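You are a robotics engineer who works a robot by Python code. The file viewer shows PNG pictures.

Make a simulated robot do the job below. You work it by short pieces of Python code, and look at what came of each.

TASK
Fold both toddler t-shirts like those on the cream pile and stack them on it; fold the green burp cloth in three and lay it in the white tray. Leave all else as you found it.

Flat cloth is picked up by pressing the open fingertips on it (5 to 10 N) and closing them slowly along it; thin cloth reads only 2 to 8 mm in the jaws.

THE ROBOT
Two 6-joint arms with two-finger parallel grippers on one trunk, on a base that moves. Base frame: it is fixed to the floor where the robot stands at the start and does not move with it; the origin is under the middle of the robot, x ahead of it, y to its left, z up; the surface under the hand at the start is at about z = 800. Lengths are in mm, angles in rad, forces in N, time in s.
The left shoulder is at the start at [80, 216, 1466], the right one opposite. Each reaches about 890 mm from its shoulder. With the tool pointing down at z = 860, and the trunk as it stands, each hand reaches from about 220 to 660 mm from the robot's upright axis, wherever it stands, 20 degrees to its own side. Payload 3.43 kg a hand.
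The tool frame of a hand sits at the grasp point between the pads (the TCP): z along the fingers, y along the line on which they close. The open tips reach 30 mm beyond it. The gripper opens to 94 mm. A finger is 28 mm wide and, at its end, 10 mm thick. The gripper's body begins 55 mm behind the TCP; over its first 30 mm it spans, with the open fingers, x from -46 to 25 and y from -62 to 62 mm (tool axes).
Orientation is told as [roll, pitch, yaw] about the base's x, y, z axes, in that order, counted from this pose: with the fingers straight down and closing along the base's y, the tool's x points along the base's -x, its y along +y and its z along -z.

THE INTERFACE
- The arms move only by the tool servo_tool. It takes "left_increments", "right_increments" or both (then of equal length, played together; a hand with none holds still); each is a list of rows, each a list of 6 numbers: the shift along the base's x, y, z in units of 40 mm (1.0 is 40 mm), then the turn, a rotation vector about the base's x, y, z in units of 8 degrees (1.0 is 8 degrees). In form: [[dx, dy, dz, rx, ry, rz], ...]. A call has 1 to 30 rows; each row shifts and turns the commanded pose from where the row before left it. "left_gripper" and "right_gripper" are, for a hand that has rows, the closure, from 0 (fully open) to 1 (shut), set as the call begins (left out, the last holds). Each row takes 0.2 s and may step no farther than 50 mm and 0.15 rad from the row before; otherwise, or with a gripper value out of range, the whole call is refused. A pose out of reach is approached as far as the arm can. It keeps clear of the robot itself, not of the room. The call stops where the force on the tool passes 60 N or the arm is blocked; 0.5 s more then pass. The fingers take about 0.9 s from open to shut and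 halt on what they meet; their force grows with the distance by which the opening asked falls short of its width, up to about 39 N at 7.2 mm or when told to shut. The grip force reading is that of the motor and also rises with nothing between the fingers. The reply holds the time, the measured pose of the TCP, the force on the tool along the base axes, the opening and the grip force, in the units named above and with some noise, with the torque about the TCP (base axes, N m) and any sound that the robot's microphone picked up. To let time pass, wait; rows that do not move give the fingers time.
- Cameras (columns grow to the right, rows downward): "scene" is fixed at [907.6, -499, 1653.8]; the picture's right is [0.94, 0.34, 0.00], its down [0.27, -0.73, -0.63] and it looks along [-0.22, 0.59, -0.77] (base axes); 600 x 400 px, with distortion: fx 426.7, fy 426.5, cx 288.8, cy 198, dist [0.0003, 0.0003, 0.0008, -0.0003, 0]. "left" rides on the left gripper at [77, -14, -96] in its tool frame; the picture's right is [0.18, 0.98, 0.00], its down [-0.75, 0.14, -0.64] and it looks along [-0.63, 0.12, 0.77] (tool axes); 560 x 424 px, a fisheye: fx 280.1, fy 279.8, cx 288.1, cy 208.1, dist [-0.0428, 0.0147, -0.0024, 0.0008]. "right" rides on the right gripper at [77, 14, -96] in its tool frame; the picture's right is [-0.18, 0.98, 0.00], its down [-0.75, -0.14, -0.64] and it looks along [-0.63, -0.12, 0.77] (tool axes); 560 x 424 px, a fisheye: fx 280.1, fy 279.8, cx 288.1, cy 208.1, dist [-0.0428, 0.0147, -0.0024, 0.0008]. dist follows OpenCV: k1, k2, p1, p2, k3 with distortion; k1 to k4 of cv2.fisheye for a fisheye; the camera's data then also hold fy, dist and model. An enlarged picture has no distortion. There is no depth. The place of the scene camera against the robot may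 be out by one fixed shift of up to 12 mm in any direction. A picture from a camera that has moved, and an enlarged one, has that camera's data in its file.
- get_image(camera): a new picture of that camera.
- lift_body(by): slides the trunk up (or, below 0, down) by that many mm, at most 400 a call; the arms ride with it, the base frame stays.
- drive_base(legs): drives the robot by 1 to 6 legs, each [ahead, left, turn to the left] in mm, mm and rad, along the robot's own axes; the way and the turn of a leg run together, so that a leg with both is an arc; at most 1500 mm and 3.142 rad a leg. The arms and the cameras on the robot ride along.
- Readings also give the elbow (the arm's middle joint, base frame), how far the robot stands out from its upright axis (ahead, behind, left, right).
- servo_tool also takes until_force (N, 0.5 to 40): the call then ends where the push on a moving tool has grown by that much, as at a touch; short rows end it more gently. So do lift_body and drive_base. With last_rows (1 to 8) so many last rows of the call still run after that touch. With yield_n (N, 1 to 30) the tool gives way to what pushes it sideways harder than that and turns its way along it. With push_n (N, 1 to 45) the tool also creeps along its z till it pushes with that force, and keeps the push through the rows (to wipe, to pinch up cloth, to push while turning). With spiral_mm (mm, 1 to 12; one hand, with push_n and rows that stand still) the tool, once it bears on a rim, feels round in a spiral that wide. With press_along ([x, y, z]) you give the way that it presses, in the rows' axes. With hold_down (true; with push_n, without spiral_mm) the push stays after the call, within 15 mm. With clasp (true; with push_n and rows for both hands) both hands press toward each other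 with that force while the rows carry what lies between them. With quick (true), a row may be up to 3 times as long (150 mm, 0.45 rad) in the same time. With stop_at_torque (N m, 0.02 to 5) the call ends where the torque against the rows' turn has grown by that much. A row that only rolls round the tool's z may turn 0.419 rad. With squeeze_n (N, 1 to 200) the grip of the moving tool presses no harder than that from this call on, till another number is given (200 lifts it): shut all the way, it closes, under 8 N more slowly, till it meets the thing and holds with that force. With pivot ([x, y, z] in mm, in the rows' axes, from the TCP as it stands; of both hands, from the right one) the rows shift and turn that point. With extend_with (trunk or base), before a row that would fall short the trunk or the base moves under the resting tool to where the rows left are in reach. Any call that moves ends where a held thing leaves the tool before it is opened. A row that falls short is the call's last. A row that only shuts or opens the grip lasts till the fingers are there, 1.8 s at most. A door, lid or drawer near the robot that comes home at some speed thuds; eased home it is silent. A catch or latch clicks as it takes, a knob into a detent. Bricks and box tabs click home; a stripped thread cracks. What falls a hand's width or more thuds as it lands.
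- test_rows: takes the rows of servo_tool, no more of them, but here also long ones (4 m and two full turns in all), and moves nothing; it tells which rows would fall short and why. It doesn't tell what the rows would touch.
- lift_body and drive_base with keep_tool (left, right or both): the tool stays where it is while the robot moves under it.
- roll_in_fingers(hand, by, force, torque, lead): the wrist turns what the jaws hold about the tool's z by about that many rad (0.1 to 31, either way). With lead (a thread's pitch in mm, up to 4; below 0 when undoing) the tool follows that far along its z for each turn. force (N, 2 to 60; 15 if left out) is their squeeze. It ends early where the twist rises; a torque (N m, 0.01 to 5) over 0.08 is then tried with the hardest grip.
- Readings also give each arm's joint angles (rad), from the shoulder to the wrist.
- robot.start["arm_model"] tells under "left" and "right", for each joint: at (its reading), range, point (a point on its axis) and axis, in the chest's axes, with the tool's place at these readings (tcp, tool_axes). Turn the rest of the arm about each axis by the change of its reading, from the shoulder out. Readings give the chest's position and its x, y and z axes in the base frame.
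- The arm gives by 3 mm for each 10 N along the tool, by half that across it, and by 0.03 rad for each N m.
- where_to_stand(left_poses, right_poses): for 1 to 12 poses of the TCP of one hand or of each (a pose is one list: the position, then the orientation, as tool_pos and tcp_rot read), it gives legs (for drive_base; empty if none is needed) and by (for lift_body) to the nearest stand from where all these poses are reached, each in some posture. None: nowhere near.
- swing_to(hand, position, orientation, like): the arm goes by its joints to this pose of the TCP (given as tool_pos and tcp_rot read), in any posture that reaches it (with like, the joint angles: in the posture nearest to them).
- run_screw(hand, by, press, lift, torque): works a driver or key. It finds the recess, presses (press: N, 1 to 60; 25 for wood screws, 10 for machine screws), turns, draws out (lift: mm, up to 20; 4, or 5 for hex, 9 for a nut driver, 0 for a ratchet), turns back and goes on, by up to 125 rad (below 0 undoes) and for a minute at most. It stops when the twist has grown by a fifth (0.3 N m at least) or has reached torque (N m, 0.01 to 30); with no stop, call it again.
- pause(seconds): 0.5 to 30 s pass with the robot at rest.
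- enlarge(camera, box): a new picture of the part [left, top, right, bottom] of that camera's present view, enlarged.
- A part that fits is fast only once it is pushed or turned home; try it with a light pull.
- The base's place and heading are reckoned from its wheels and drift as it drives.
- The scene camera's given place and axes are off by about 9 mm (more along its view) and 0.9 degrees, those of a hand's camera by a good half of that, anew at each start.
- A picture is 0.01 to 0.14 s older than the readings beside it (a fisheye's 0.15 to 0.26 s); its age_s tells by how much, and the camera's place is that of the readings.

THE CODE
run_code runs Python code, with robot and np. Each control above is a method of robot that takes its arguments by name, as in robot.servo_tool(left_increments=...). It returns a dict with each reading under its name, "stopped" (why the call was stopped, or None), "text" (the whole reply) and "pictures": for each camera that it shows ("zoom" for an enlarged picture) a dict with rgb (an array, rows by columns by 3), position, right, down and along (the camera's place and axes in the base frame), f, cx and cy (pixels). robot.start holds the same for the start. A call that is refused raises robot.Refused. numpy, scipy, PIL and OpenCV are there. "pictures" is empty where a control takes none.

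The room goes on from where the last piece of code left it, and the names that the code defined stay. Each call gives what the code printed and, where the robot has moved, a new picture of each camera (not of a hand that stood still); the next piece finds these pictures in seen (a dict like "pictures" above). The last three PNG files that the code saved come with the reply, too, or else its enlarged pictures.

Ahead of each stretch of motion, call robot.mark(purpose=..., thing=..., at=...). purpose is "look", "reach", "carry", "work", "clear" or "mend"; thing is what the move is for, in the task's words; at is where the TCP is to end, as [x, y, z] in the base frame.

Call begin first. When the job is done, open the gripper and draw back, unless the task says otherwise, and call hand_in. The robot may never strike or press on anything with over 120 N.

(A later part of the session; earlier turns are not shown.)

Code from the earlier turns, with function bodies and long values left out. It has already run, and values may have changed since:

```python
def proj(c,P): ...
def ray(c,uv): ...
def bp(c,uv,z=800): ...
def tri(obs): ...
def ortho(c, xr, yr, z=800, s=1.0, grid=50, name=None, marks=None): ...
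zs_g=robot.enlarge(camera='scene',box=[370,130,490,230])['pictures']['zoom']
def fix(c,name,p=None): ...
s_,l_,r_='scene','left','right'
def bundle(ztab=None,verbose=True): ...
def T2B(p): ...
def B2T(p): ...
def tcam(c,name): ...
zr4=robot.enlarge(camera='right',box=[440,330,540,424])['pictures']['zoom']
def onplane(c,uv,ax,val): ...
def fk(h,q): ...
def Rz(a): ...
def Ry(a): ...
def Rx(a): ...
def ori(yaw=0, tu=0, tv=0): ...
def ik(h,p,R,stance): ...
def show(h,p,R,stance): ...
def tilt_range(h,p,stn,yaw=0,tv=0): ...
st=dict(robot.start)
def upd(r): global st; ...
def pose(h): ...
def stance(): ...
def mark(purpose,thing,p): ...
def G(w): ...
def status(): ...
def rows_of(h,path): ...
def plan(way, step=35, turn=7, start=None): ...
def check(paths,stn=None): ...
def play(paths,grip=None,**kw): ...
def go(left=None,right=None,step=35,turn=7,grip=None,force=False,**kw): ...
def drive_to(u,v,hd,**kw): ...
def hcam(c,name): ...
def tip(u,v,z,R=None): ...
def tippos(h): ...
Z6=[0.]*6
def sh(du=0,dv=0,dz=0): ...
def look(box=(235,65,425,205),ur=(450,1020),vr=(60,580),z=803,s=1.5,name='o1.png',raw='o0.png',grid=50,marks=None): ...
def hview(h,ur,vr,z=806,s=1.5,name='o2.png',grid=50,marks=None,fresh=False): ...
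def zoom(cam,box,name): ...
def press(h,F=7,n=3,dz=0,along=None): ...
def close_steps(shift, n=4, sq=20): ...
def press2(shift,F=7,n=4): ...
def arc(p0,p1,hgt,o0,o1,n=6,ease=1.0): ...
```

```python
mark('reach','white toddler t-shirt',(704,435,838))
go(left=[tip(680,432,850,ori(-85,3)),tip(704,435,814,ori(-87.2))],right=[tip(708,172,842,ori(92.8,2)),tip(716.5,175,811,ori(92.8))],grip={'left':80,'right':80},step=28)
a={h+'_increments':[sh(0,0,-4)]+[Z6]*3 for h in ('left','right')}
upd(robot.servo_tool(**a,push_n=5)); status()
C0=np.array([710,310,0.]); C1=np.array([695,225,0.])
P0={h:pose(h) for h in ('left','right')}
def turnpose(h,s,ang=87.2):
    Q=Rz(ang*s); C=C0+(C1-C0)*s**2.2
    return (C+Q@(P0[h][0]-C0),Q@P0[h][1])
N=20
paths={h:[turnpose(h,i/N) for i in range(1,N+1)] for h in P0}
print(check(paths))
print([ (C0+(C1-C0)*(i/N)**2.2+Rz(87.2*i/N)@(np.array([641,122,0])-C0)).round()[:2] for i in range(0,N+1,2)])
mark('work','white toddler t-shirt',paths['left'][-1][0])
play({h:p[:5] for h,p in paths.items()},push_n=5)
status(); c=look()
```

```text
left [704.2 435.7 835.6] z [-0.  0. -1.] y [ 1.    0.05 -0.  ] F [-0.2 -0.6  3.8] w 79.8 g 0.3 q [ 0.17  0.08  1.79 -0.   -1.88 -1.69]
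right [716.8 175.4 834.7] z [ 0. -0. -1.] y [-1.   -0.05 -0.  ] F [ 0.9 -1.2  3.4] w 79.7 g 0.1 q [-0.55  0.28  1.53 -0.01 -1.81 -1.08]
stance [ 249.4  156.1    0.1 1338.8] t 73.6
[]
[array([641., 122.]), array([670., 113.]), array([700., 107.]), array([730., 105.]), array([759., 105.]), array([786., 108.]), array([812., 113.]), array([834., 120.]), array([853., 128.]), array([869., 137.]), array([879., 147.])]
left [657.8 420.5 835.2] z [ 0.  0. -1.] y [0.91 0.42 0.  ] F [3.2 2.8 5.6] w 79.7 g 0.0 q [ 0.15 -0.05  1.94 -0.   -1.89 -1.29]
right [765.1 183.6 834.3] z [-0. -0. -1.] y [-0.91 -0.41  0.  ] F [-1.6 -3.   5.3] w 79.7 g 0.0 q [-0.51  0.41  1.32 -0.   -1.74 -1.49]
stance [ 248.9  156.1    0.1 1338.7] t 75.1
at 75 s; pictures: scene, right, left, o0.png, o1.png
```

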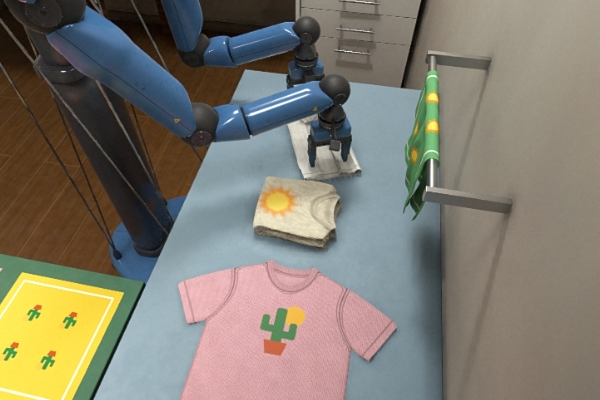

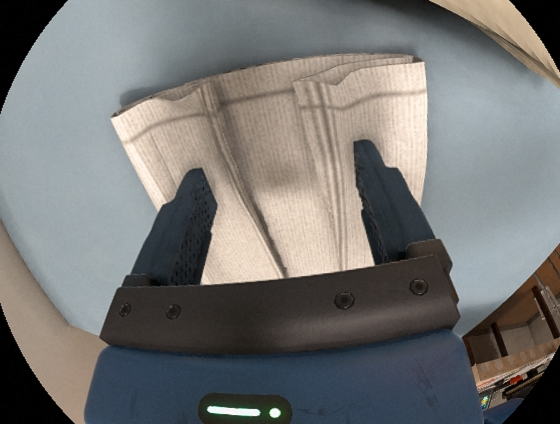

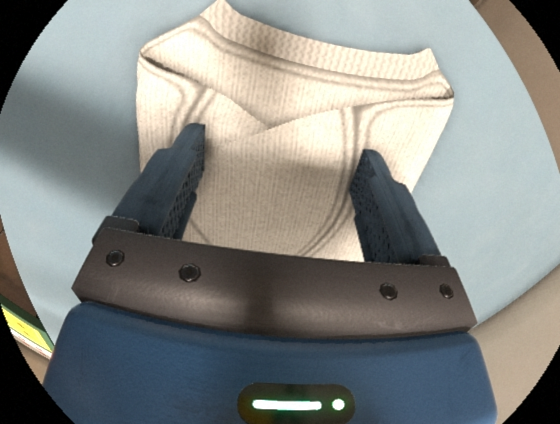

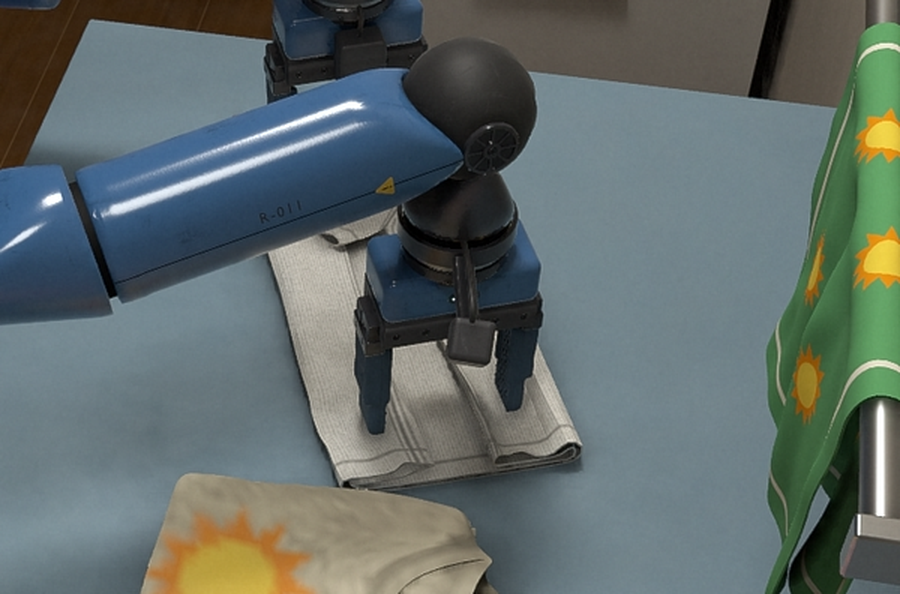

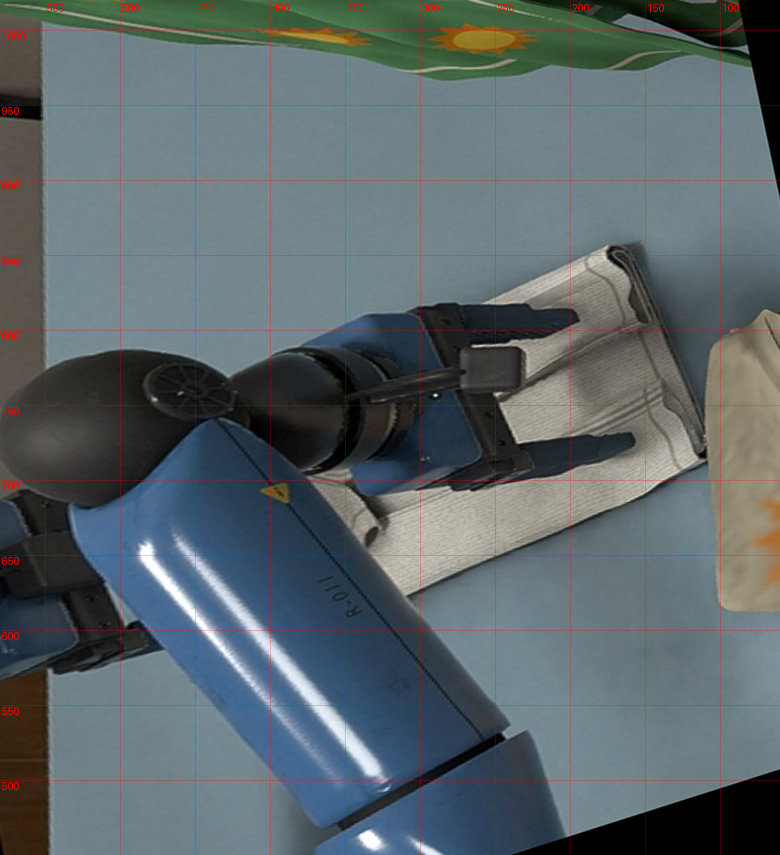

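```python
rest={h:[(np.array([p[0],p[1],pose(h)[0][2]]),R) for p,R in pp[5:]] for h,pp in paths.items()}
play(rest,push_n=5)
status()
pl,pr=tippos('left'),tippos('right')
way={'left':[tip(pl[0],pl[1],822,ori(0)),tip(pl[0]+40,pl[1]+40,845,ori(-10,2)),tip(780,315,850,ori(-70,0,-3)),tip(878,290,835,ori(-90,0,-4))],
     'right':[tip(pr[0],pr[1],822,ori(180)),tip(pr[0]+8,pr[1]-12,842,ori(170)),tip(868,165,845,ori(105,0,3)),tip(878,160,835,ori(90,0,4))]}
paths=plan(way,35,8); print(check(paths))
def trows(paths):
    r=robot.test_rows(**{h+'_increments':rows_of(h,p) for h,p in paths.items()}); print(r['text']); return r
trows(paths)
```

```text
left [568.4 225.4 835. ] z [-0. -0. -1.] y [-0.  1.  0.] F [0.5 0.2 4.7] w 79.8 g 0.1 q [-0.55 -0.19  2.08  0.   -1.89  0.55]
right [830.  225.6 834.2] z [ 0.  0. -1.] y [ 0. -1. -0.] F [ 1.4 -2.8  3.7] w 79.7 g 0.2 q [-0.52  0.69  0.86  0.   -1.55 -2.63]
stance [ 249.1  156.1    0.1 1338.7] t 78.6
[('left', 1, array([599., 259., 873.]), ['wrist'], array([-0.41, -0.14,  2.16, -0.01, -1.99,  0.26])), ('left', 2, array([621., 272., 876.]), ['wrist'], array([-0.34, -0.1 ,  2.13, -0.01, -1.99,  0.08])), ('left', 3, array([640., 282., 877.]), ['wrist'], array([-0.28, -0.06,  2.09,  0.  , -1.99, -0.09])), ('left', 4, array([659., 291., 878.]), ['wrist'], array([-0.24, -0.01,  2.04,  0.01, -1.99, -0.26])), ('left', 5, array([677., 298., 879.]), ['wrist'], array([-0.2 ,  0.03,  1.99,  0.02, -1.99, -0.41]))]
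every row is in reach
at 79 s; pictures: scene, right, left
```

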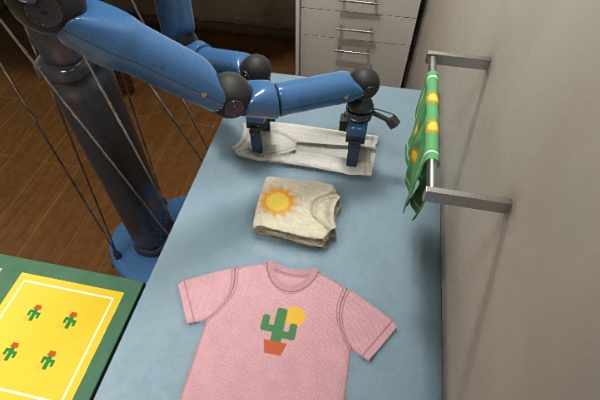

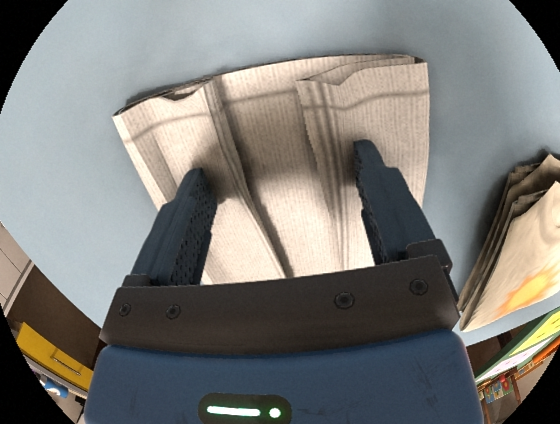

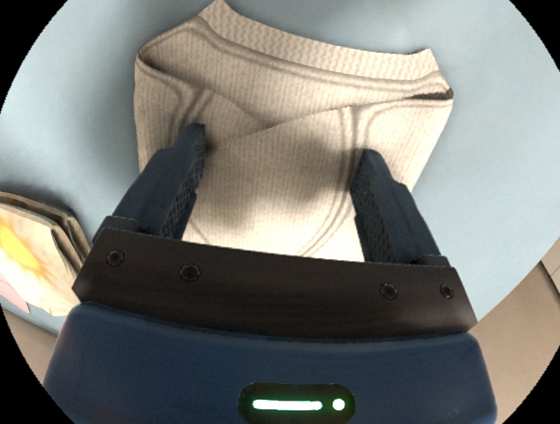

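```python
cl=hview('left',(470,620),(120,330),z=805,s=4,name='o1.png',grid=20)
cr=hview('right',(770,920),(120,330),z=805,s=4,name='o2.png',grid=20)
print([bp(cl,p,806) for p in [(137,53),(219,0),(431,49),(453,92)]])
print([bp(cr,p,806) for p in [(113,116),(427,62)]],[bp(cr,p,802) for p in [(250,67)]])
z=zoom('right',(440,130,560,340),'o3.png')
```

```text
[array([519.05, 144.35, 806.  ]), array([492.87, 182.79, 806.  ]), array([492.57, 281.05, 806.  ]), array([509.14, 301.81, 806.  ])]
[array([883.86, 306.1 , 806.  ]), array([879.73, 143.77, 806.  ])] [array([885.65, 227.44, 802.  ])]
at 79 s; pictures: o1.png, o2.png, o3.png
```

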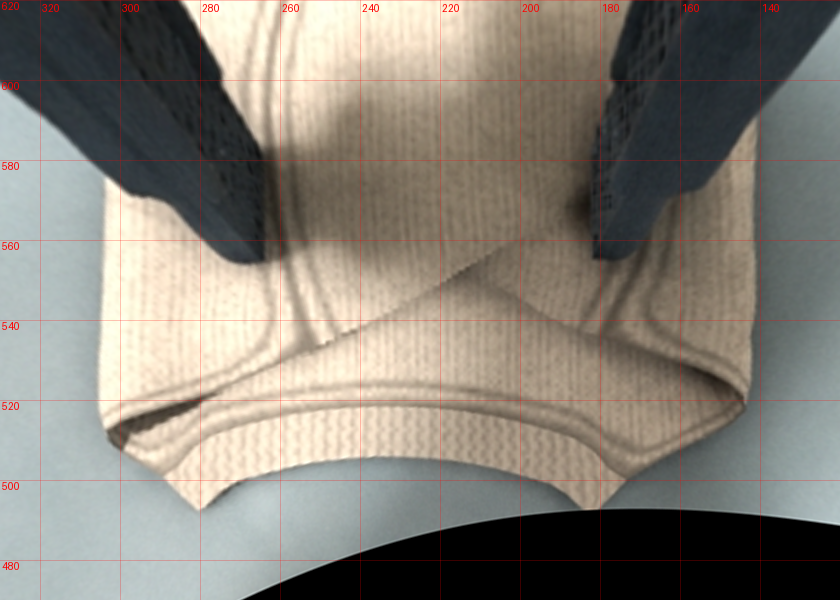

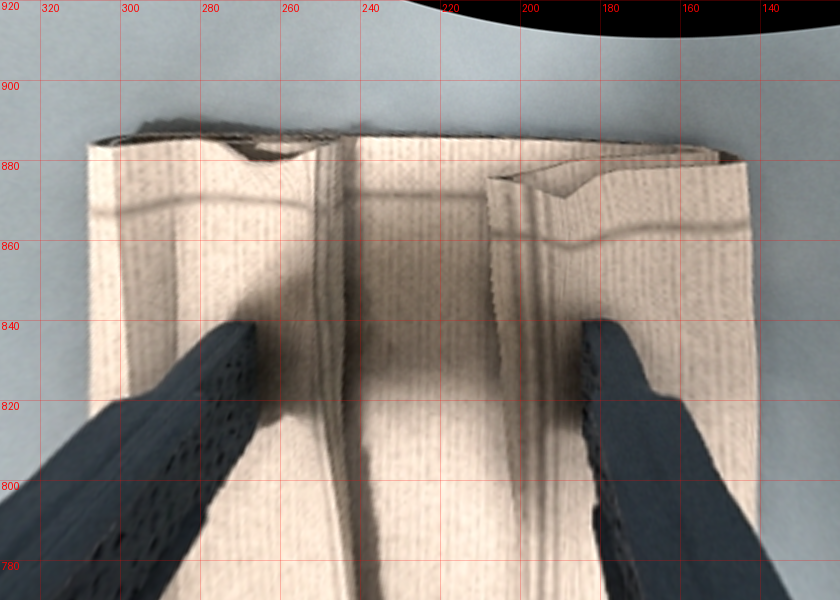

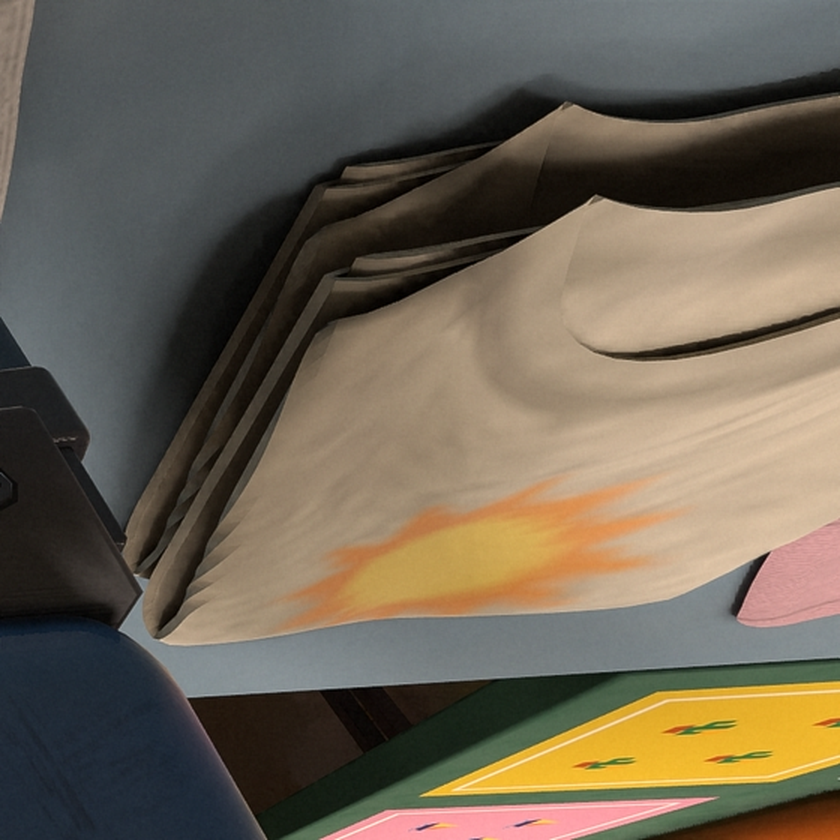

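```python
mark('reach','white toddler t-shirt',(877,289,833))
way={'left':[tip(pl[0],pl[1],822,ori(0)),tip(pl[0]+40,pl[1]+40,842,ori(-10,4)),tip(780,320,845,ori(-65,0,-2)),tip(868,293,826,ori(-90,-4,-2)),tip(875,289,809,ori(-90,-5.5,-2))],
     'right':[tip(pr[0],pr[1],822,ori(180)),tip(pr[0]+6,pr[1]-12,836,ori(170)),tip(858,165,838,ori(110,-2,1)),tip(869,160,824,ori(90,-4,1.5)),tip(871,161,809,ori(90,-5.5,1.5))]}
paths=plan(way,35,8); print(check(paths))
t=trows(paths)
if 'every row' in t['text']:
    play({h:p[:2] for h,p in paths.items()})
    play({h:p[2:] for h,p in paths.items()},grip={'left':38,'right':38})
    status()
```

```text
[]
every row is in reach
left [877.8 289.4 838.6] z [-0.1  -0.04 -0.99] y [ 1.   -0.01 -0.1 ] F [-0.8 -0.3  1. ] w 36.8 g 0.0 q [-0.13  0.68  0.89  0.05 -1.66 -1.44]
right [874.7 160.6 839.2] z [-0.1   0.02 -1.  ] y [-1.   0.   0.1] F [ 1.2 -0.6  1.7] w 39.6 g 0.0 q [-0.36  0.84  0.58  0.06 -1.51 -1.21]
stance [ 249.2  156.3    0.1 1338.7] t 82.9
at 83 s; pictures: scene, right, left
```

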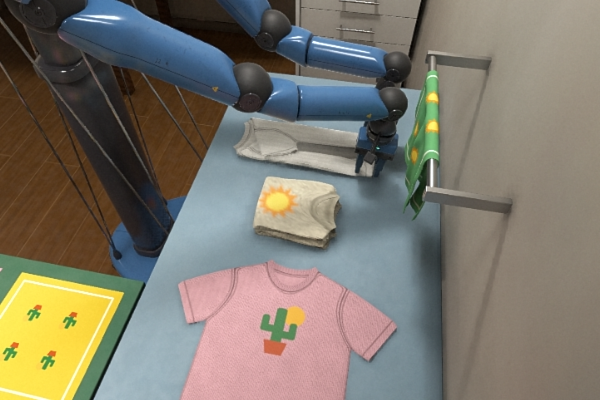

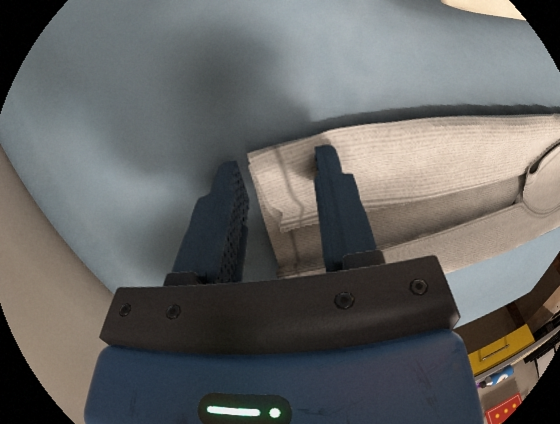

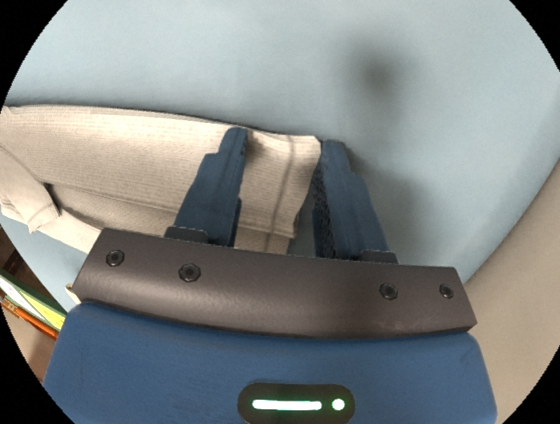

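```python
press2({'left':(3,0,-5),'right':(1,0,-5)})
close_steps({'left':(-14,0,0.6),'right':(-15,0,0.6)})
status()
z=zoom('left',(210,80,350,220),'o3.png')
z=zoom('right',(210,100,350,220),'o2.png')
```

```text
press [('left', 8.2, 802.5), ('right', 5.0, 802.2)]
[('left', 26.9, 6.5, np.float64(802.1)), ('right', 27.9, 3.2, np.float64(802.1))] 85.1
[('left', 19.7, 5.7, np.float64(802.5)), ('right', 20.0, 5.1, np.float64(802.0))] 85.9
[('left', 12.0, 4.4, np.float64(803.0)), ('right', 11.8, 3.2, np.float64(802.8))] 86.7
[('left', 4.8, 5.1, np.float64(803.1)), ('right', 5.3, 5.5, np.float64(803.3))] 87.9
left [867.2 289.2 832.9] z [-0.1  -0.04 -0.99] y [ 1.   -0.01 -0.1 ] F [3.2 1.5 5.1] w 4.8 g 35.4 q [-0.13  0.64  0.95  0.05 -1.67 -1.44]
right [859.6 161.1 833.2] z [-0.09  0.02 -1.  ] y [-1.   -0.    0.09] F [ 1.1 -1.7  5.5] w 5.3 g 35.7 q [-0.37  0.76  0.72  0.06 -1.56 -1.2 ]
stance [ 248.6  156.2    0.1 1338.7] t 87.9
at 88 s; pictures: scene, right, left, o3.png, o2.png
```

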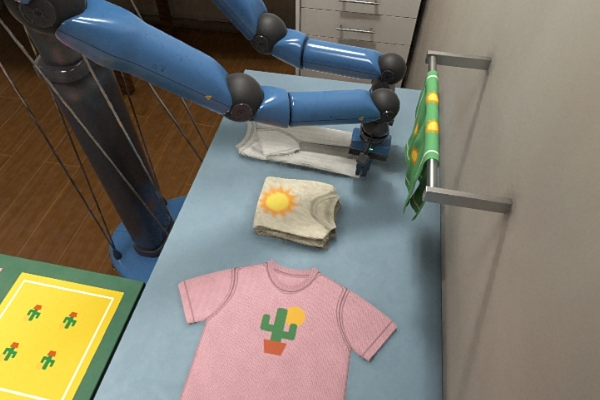

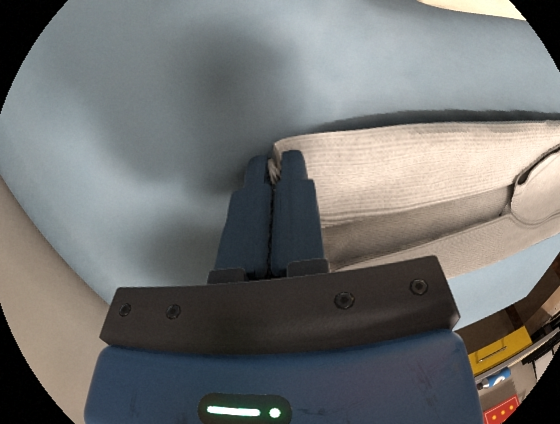

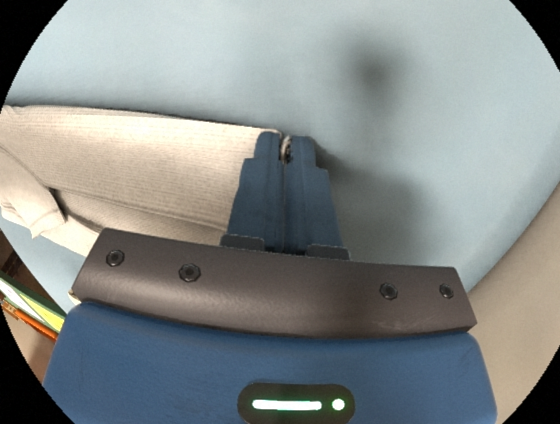

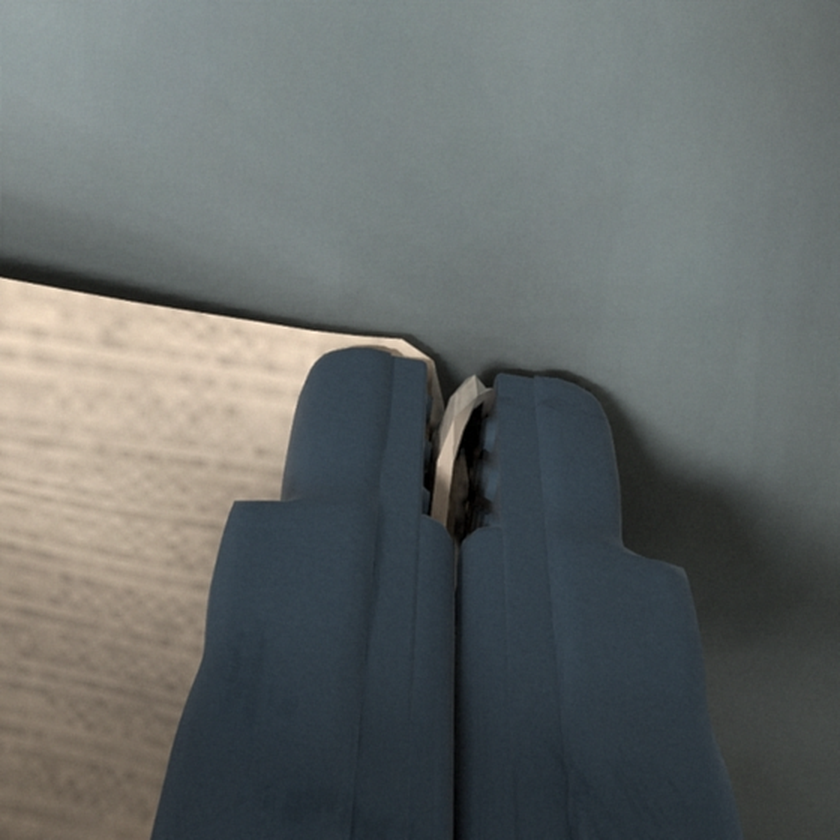

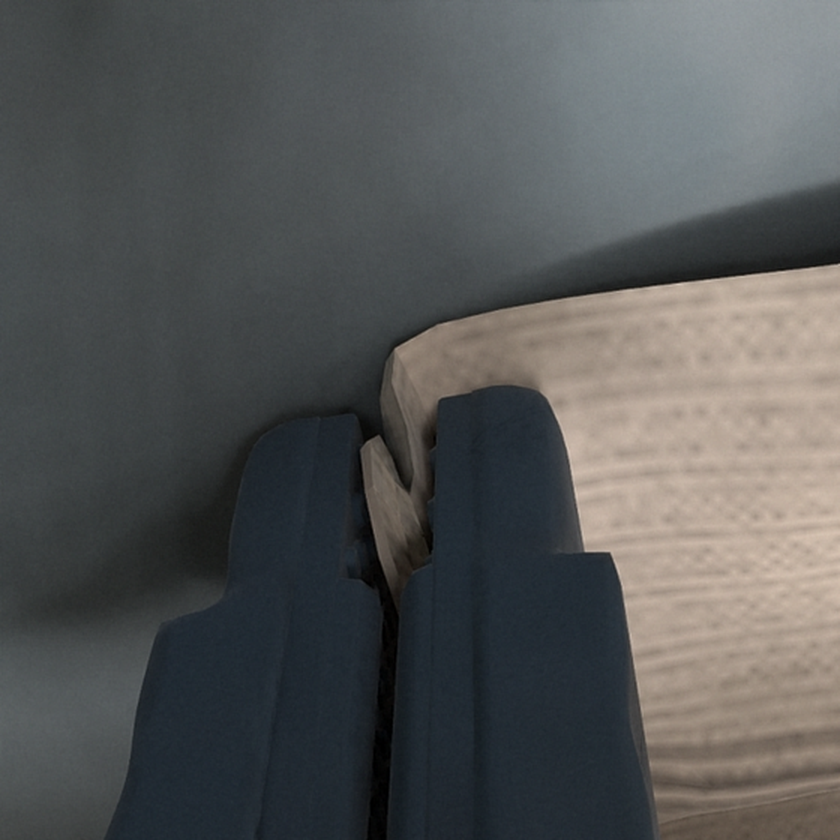

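```python
way={'left':arc(tippos('left'),(526,288,824),105,(-90,-5.5,-2),(-90,36,-3),n=8,ease=0.55),
     'right':arc(tippos('right'),(524,160,824),105,(90,-5.5,1.5),(90,36,3),n=8,ease=0.55)}
paths=plan(way,26,6); print(check(paths)); t=trows(paths)
if 'every row' in t['text']:
    mark('work','white toddler t-shirt',paths['left'][-1][0])
    play(paths); status(); c=look(box=(215,95,365,195),ur=(430,850),vr=(60,400),s=2,z=808,grid=25)
```

```text
[]
right hand would fall short: row 16, 17, 18 (row 16: the arm would meet the robot's body; short by 20.0 mm and 0.017 rad; no clear posture reaches the last pose from here; it does with the base 0.0 mm ahead and 100.0 to the left; it does with the tool turned by [0.122, 0.192, 0.122] rad about the base axes; with extend_with the robot looks for a place from which the rows are in reach)
at 88 s; pictures: scene
```

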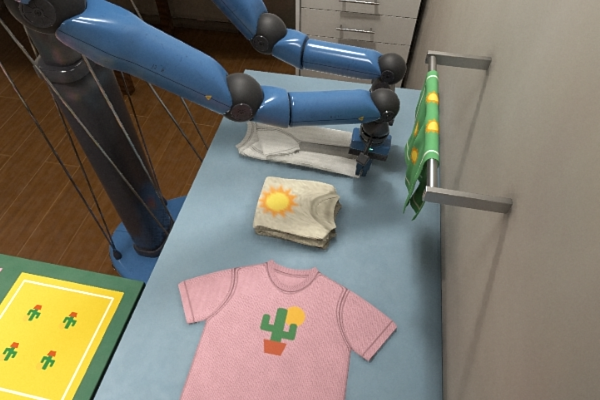

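```python
def arc2(p0,p1,hgt,oris):
    n=len(oris); p0=np.array(p0,float);p1=np.array(p1,float);out=[]
    for i in range(1,n+1):
        a=np.pi*i/n; s=0.7*(1-np.cos(a))/2+0.3*i/n
        p=p0+(p1-p0)*s; p[2]+=hgt*np.sin(a); out.append(tip(*p,ori(*oris[i-1])))
    return out
tl=[0,6,13,20,24,25,23,20]
way={'left':arc2(tippos('left'),(525,288,822),105,[(-90,t,-2) for t in tl]),
     'right':arc2(tippos('right'),(524,160,822),105,[(90,t,2) for t in tl])}
paths=plan(way,26,6); print(check(paths)); t=trows(paths)
if 'every row' in t['text']:
    mark('work','white toddler t-shirt',paths['left'][-1][0])
    play(paths); status(); c=look(box=(215,95,365,195),ur=(430,850),vr=(60,400),s=2,z=808,grid=25)
```

```text
[]
every row is in reach
left [514.  288.6 846.8] z [ 0.34 -0.03 -0.94] y [0.94 0.   0.34] F [ 1.5 -0.2  1.4] w 4.9 g 19.8 q [-0.59 -0.62  2.36 -0.16 -1.43 -0.99]
right [514.  158.6 847.6] z [ 0.34  0.03 -0.94] y [-0.94  0.01 -0.34] F [ 0.2 -1.1  4.6] w 5.5 g 19.9 q [-1.07 -0.31  2.18 -0.29 -1.66 -0.55]
stance [ 249.7  156.3    0.1 1338.7] t 91.7
at 92 s; pictures: scene, right, left, o0.png, o1.png
```

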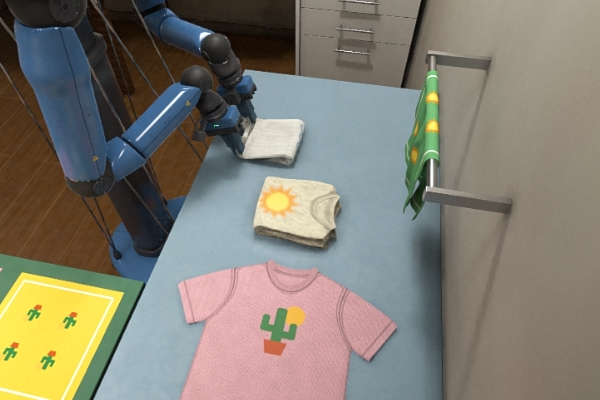

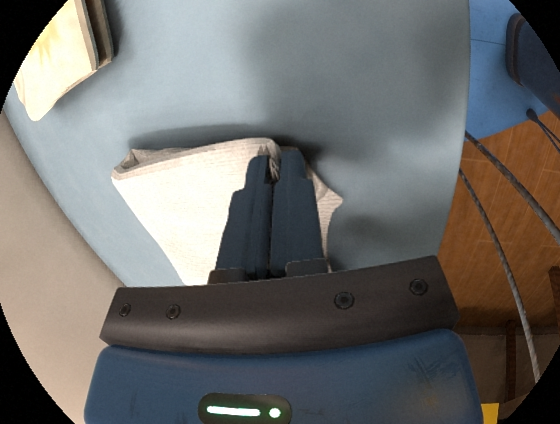

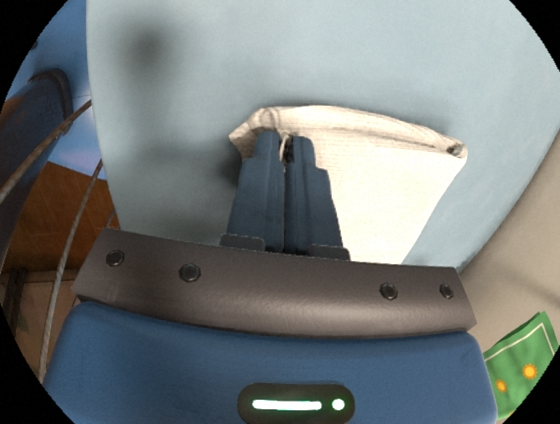

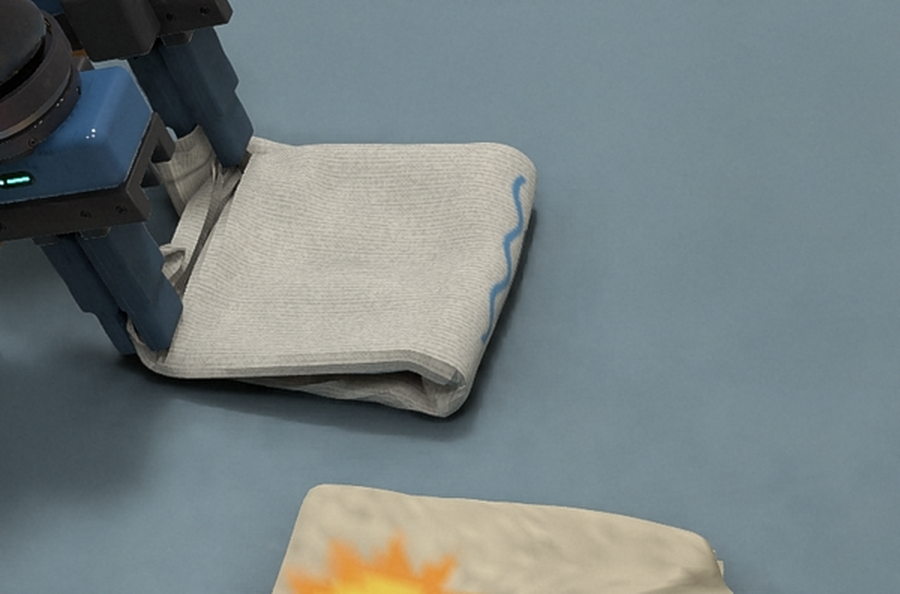

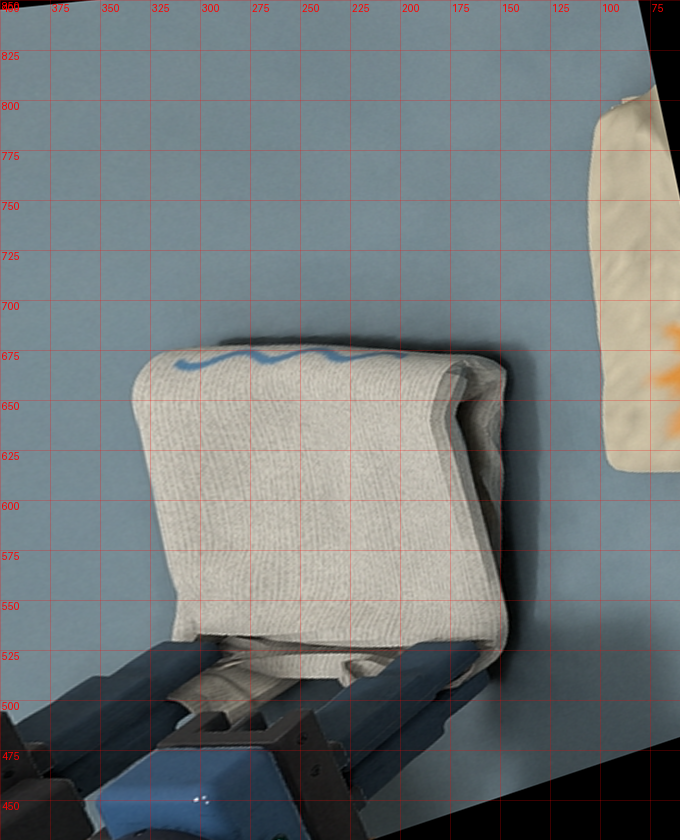

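```python
way={'left':[tip(522,289,824,ori(-90,19,-2)),tip(508,289,823,ori(-90,14,-2)),tip(490,289,825,ori(-90,9,-2))],
     'right':[tip(521,159,824,ori(90,19,2)),tip(507,159,823,ori(90,14,2)),tip(489,159,825,ori(90,9,2))]}
paths=plan(way,9,6); 
p2=plan({'left':[tip(492,305,860,ori(-90,10,-2)),tip(560,330,872,ori(-90,12,0))],'right':[tip(490,140,858,ori(90,10,2)),tip(520,20,880,ori(70,14,0))]},30,7,start={h:p[-1] for h,p in paths.items()})
paths={h:paths[h]+p2[h] for h in paths}
print(check(paths)); t=trows(paths)
if 'every row' in t['text']:
    mark('clear','white toddler t-shirt',paths['left'][-1][0])
    play(paths,grip={'left':18,'right':18}); status(); c=look(box=(225,105,330,175),ur=(430,850),vr=(60,400),s=2,z=808,grid=25)
```

```text
[]
every row is in reach
left [554.1 330.4 901. ] z [ 0.2  -0.   -0.98] y [ 0.98 -0.    0.2 ] F [-0.6 -0.3 -1.7] w 17.9 g 0.0 q [-0.23 -0.42  2.46 -0.05 -1.83 -1.36]
right [512.3  19.5 909.2] z [ 0.24  0.   -0.97] y [-0.91  0.34 -0.23] F [-0.3 -0.8  1.9] w 18.3 g 0.1 q [-0.53 -0.52  2.53 -0.12 -1.8  -0.73]
stance [ 250.3  156.3    0.1 1338.7] t 96.4
at 96 s; pictures: scene, right, left, o0.png, o1.png
```

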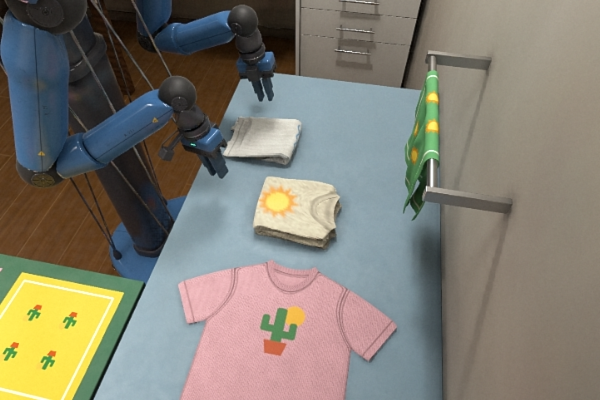

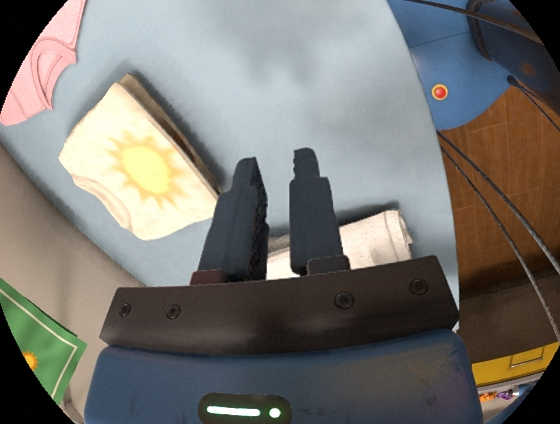

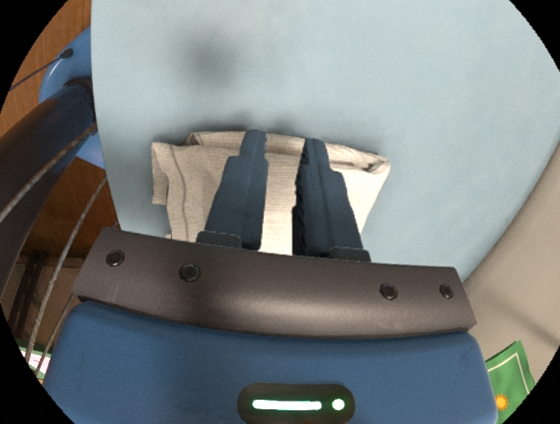

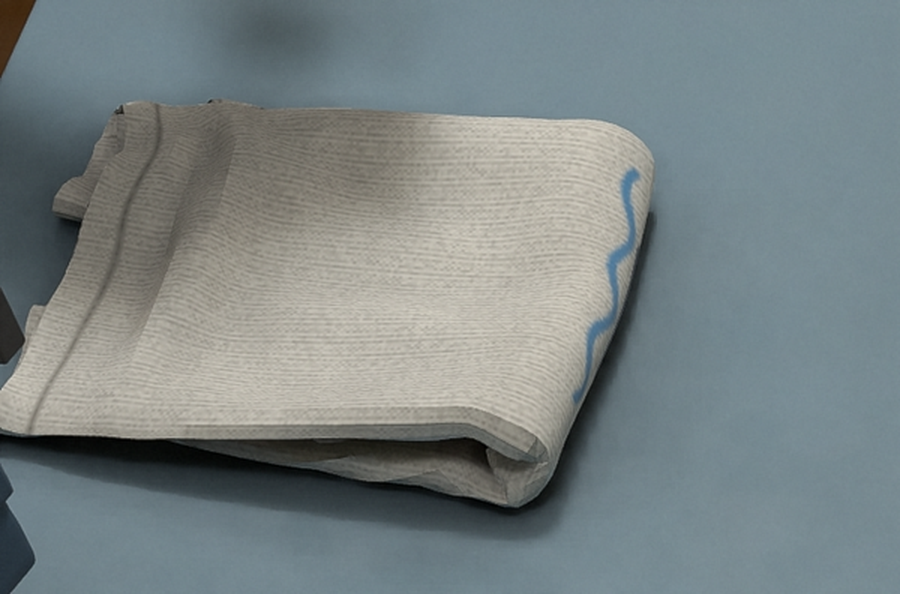

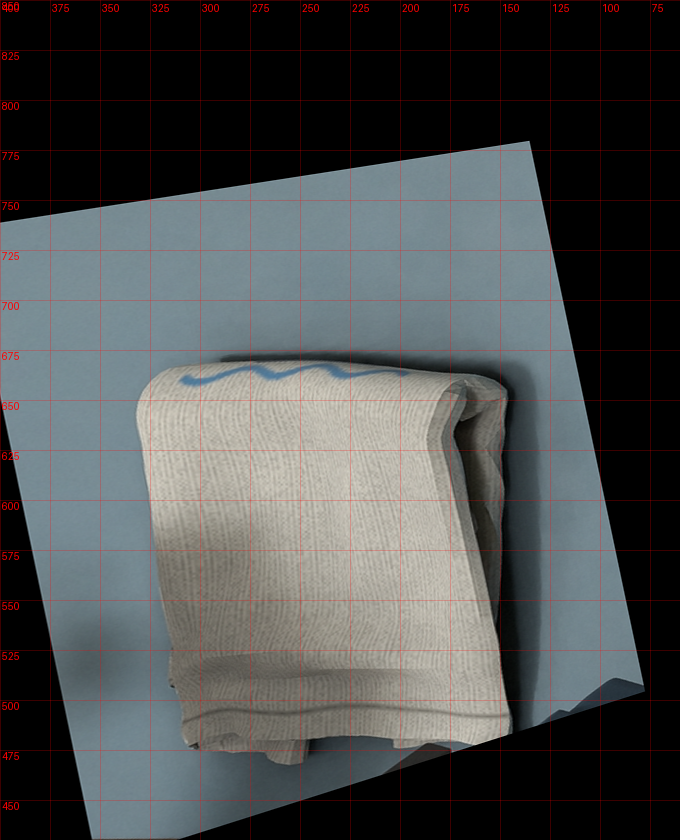

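```python
cl=hcam(seen['left'],l_)
print('shoulder',bp(cl,(190,133),806),'hem',bp(cl,(152,143),810),'fold',bp(cl,(390,165),818))
cr=hcam(seen['right'],r_); print('hem r',bp(cr,(397,210),810))
G_R1=zoom('right',(0,250,130,424),'o1.png'); G_L1=zoom('left',(470,320,560,424),'o2.png')
mark('reach','white toddler t-shirt',(660,224,836))
way={'left':[tip(575,390,875,ori(-90,12)),tip(590,440,875,ori(-90,12)),tip(592,445,875,ori(-90,12))],
     'right':[tip(570,130,875,ori(82,10)),tip(635,218,858,ori(90,-2)),tip(650,224,838,ori(90,-6))]}
paths=plan(way,35,7); print(check(paths)); t=trows(paths)
if 'every row' in t['text']:
    play(paths,grip={'right':76}); status()
    z=zoom('right',(150,40,450,290),'o3.png')
```

```text
shoulder [505.49 310.93 806.  ] hem [476.71 304.98 810.  ] fold [673.08 299.28 818.  ]
hem r [483.62 141.42 810.  ]
[('right', 3, array([570., 138., 904.]), ['wrist'], array([-0.76, -0.12,  2.23,  0.12, -1.99,  0.74])), ('right', 4, array([589., 168., 901.]), ['wrist'], array([-0.76, -0.  ,  2.1 ,  0.07, -2.03,  0.76])), ('right', 5, array([611., 196., 897.]), ['wrist'], array([-0.75,  0.11,  1.96,  0.03, -2.04,  0.78])), ('right', 6, array([632., 216., 890.]), ['wrist'], array([-0.73,  0.2 ,  1.81, -0.02, -2.03,  0.82])), ('right', 7, array([653., 224., 868.]), ['wrist'], array([-0.69,  0.28,  1.64, -0.07, -1.99,  0.86]))]
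right hand would fall short: row 5, 6 (row 5: joint 5 at its end (1 is at the shoulder); short by 12.0 mm and 0.035 rad; another posture of the arm reaches the last pose; with extend_with the robot looks for a place from which the rows are in reach)
at 96 s; pictures: scene, o1.png, o2.png
```

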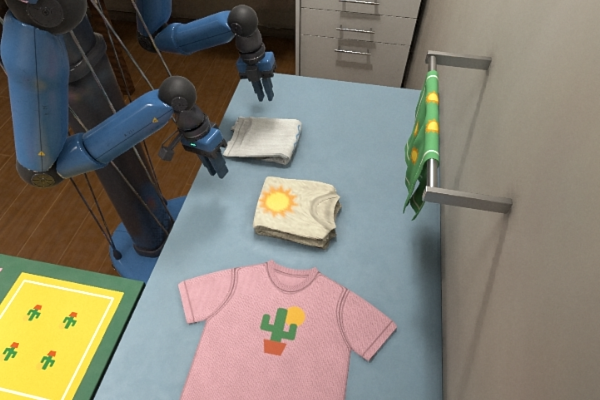

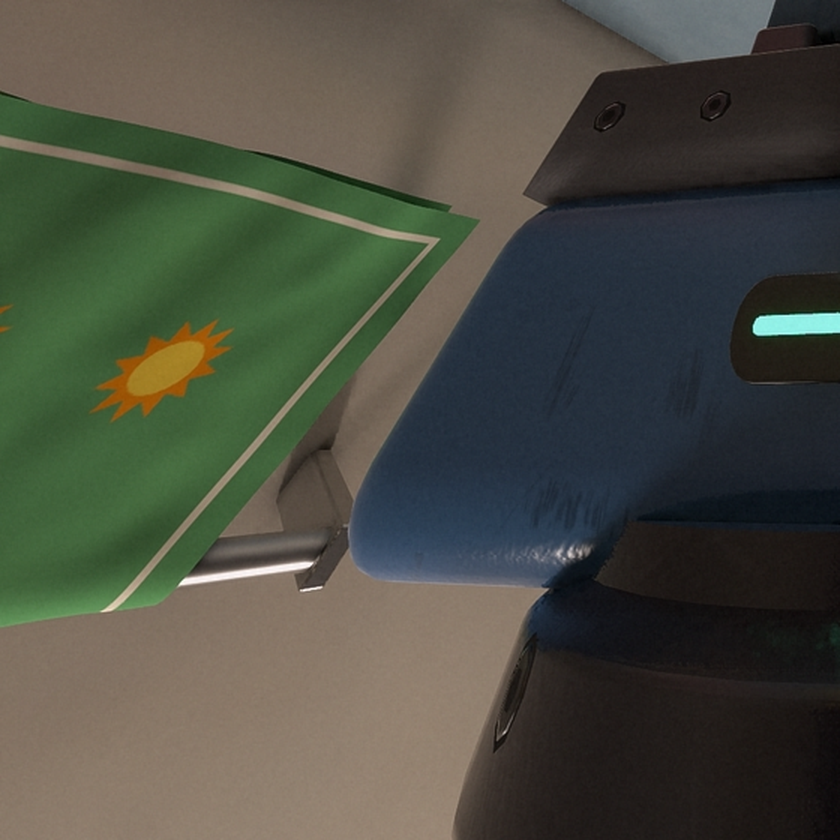

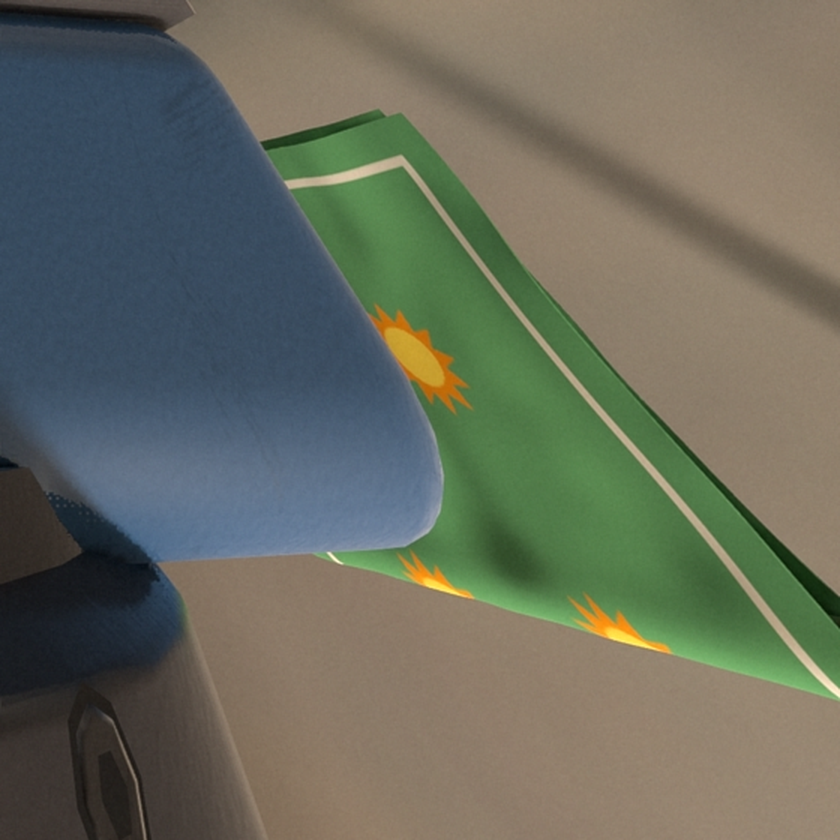

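```python
print('green front right corner',tri([(G_L1,(268,75.3)),(tcam(zs_g,s_),(196,330))]))
print('green back right corner',tri([(G_L1,(253.5,73.3)),(tcam(zs_g,s_),(229,358))]))
print('green front left corner',onplane(G_R1,(318.7,146.7),0,945), onplane(tcam(zr4,r_),(161,112),0,945))
upd(robot.lift_body(by=110,keep_tool='both'))
way={'left':[tip(575,390,875,ori(-90,8)),tip(590,440,875,ori(-90,4)),tip(592,445,875,ori(-90,4))],
     'right':[tip(570,130,875,ori(82,8)),tip(632,218,860,ori(90,-4)),tip(645,224,842,ori(90,-8))]}
paths=plan(way,35,7); print(check(paths)); t=trows(paths)
if 'every row' in t['text']:
    play(paths,grip={'right':76}); status()
    z=zoom('right',(150,40,450,290),'o3.png')
```

```text
green front right corner (array([993.3 ,  28.66, 954.06]), [82.29847768636795, 82.29847768636776])
green back right corner (array([1011.37,    9.96,  952.63]), [79.01568040628534, 79.01568040628524])
green front left corner [ 945.    117.08 1002.45] [ 945.    124.16 1000.95]
[]
every row is in reach
left [590.2 445.1 905.1] z [ 0.07  0.   -1.  ] y [1.   0.   0.07] F [-0.9 -1.2  0.3] w 17.9 g 0.1 q [ 0.29 -0.27  2.02  0.02 -1.68 -1.85]
right [648.4 223.8 872.1] z [-0.14 -0.   -0.99] y [-0.99 -0.    0.14] F [-0.5  0.4  0.7] w 75.7 g 0.0 q [-0.68  0.27  1.32  0.09 -1.7  -0.88]
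stance [ 249.6  155.9    0.1 1447.9] t 100.8
at 101 s; pictures: scene, right, left, o3.png
```

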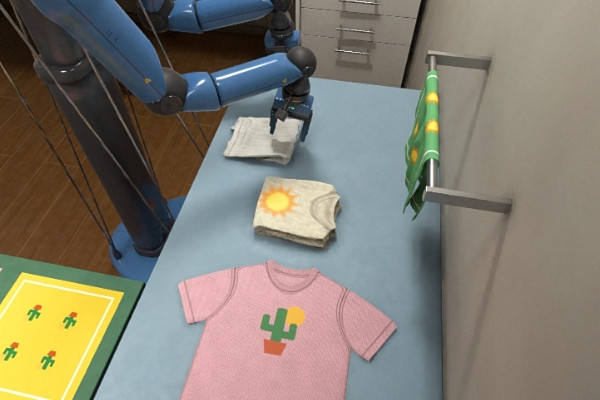

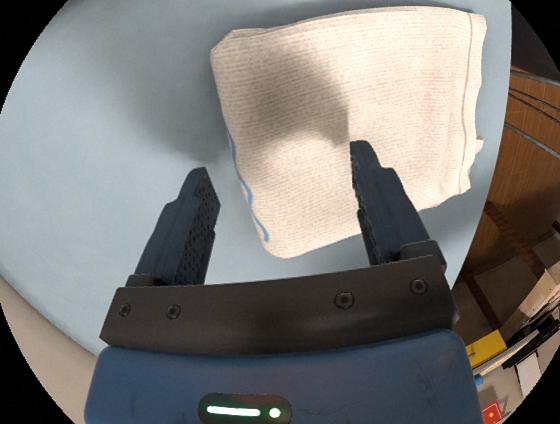

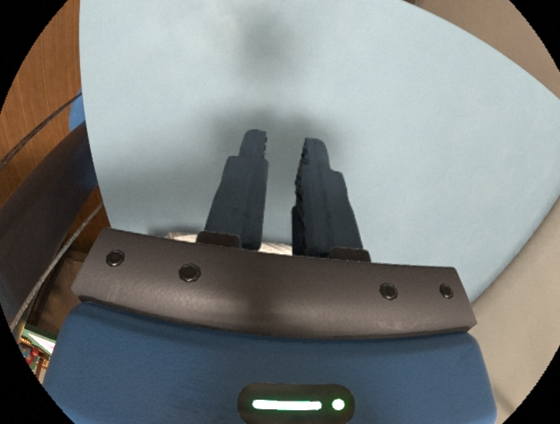

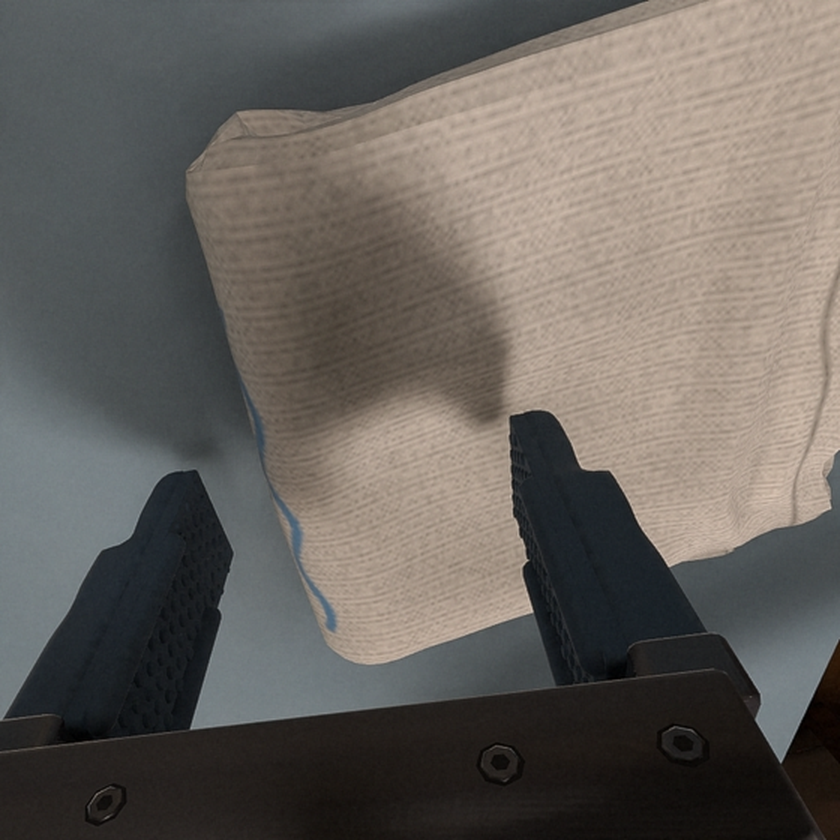

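```python
go(right=[tip(645,225,820,ori(90,-8)),tip(655,225,814,ori(90,-9)),tip(669,225,812,ori(90,-9))],step=12)
status()
cr=hview('right',(440,720),(120,330),z=812,s=3,name='o1.png',grid=20)
z=zoom('scene',(215,105,330,175),'o3.png')
```

```text
left [590.3 445.2 905. ] z [ 0.07  0.   -1.  ] y [1.   0.   0.07] F [ 0.2 -1.9 -1.8] w 17.9 g 0.0 q [ 0.29 -0.27  2.03  0.02 -1.68 -1.85]
right [674.3 225.  841.5] z [-0.15 -0.   -0.99] y [-0.99 -0.    0.15] F [-1.3 -0.4  0.9] w 75.7 g 0.1 q [-0.65  0.35  1.09  0.09 -1.57 -0.93]
stance [ 250.   156.3    0.1 1447.8] t 102.1
at 102 s; pictures: scene, right, o1.png, o3.png
```

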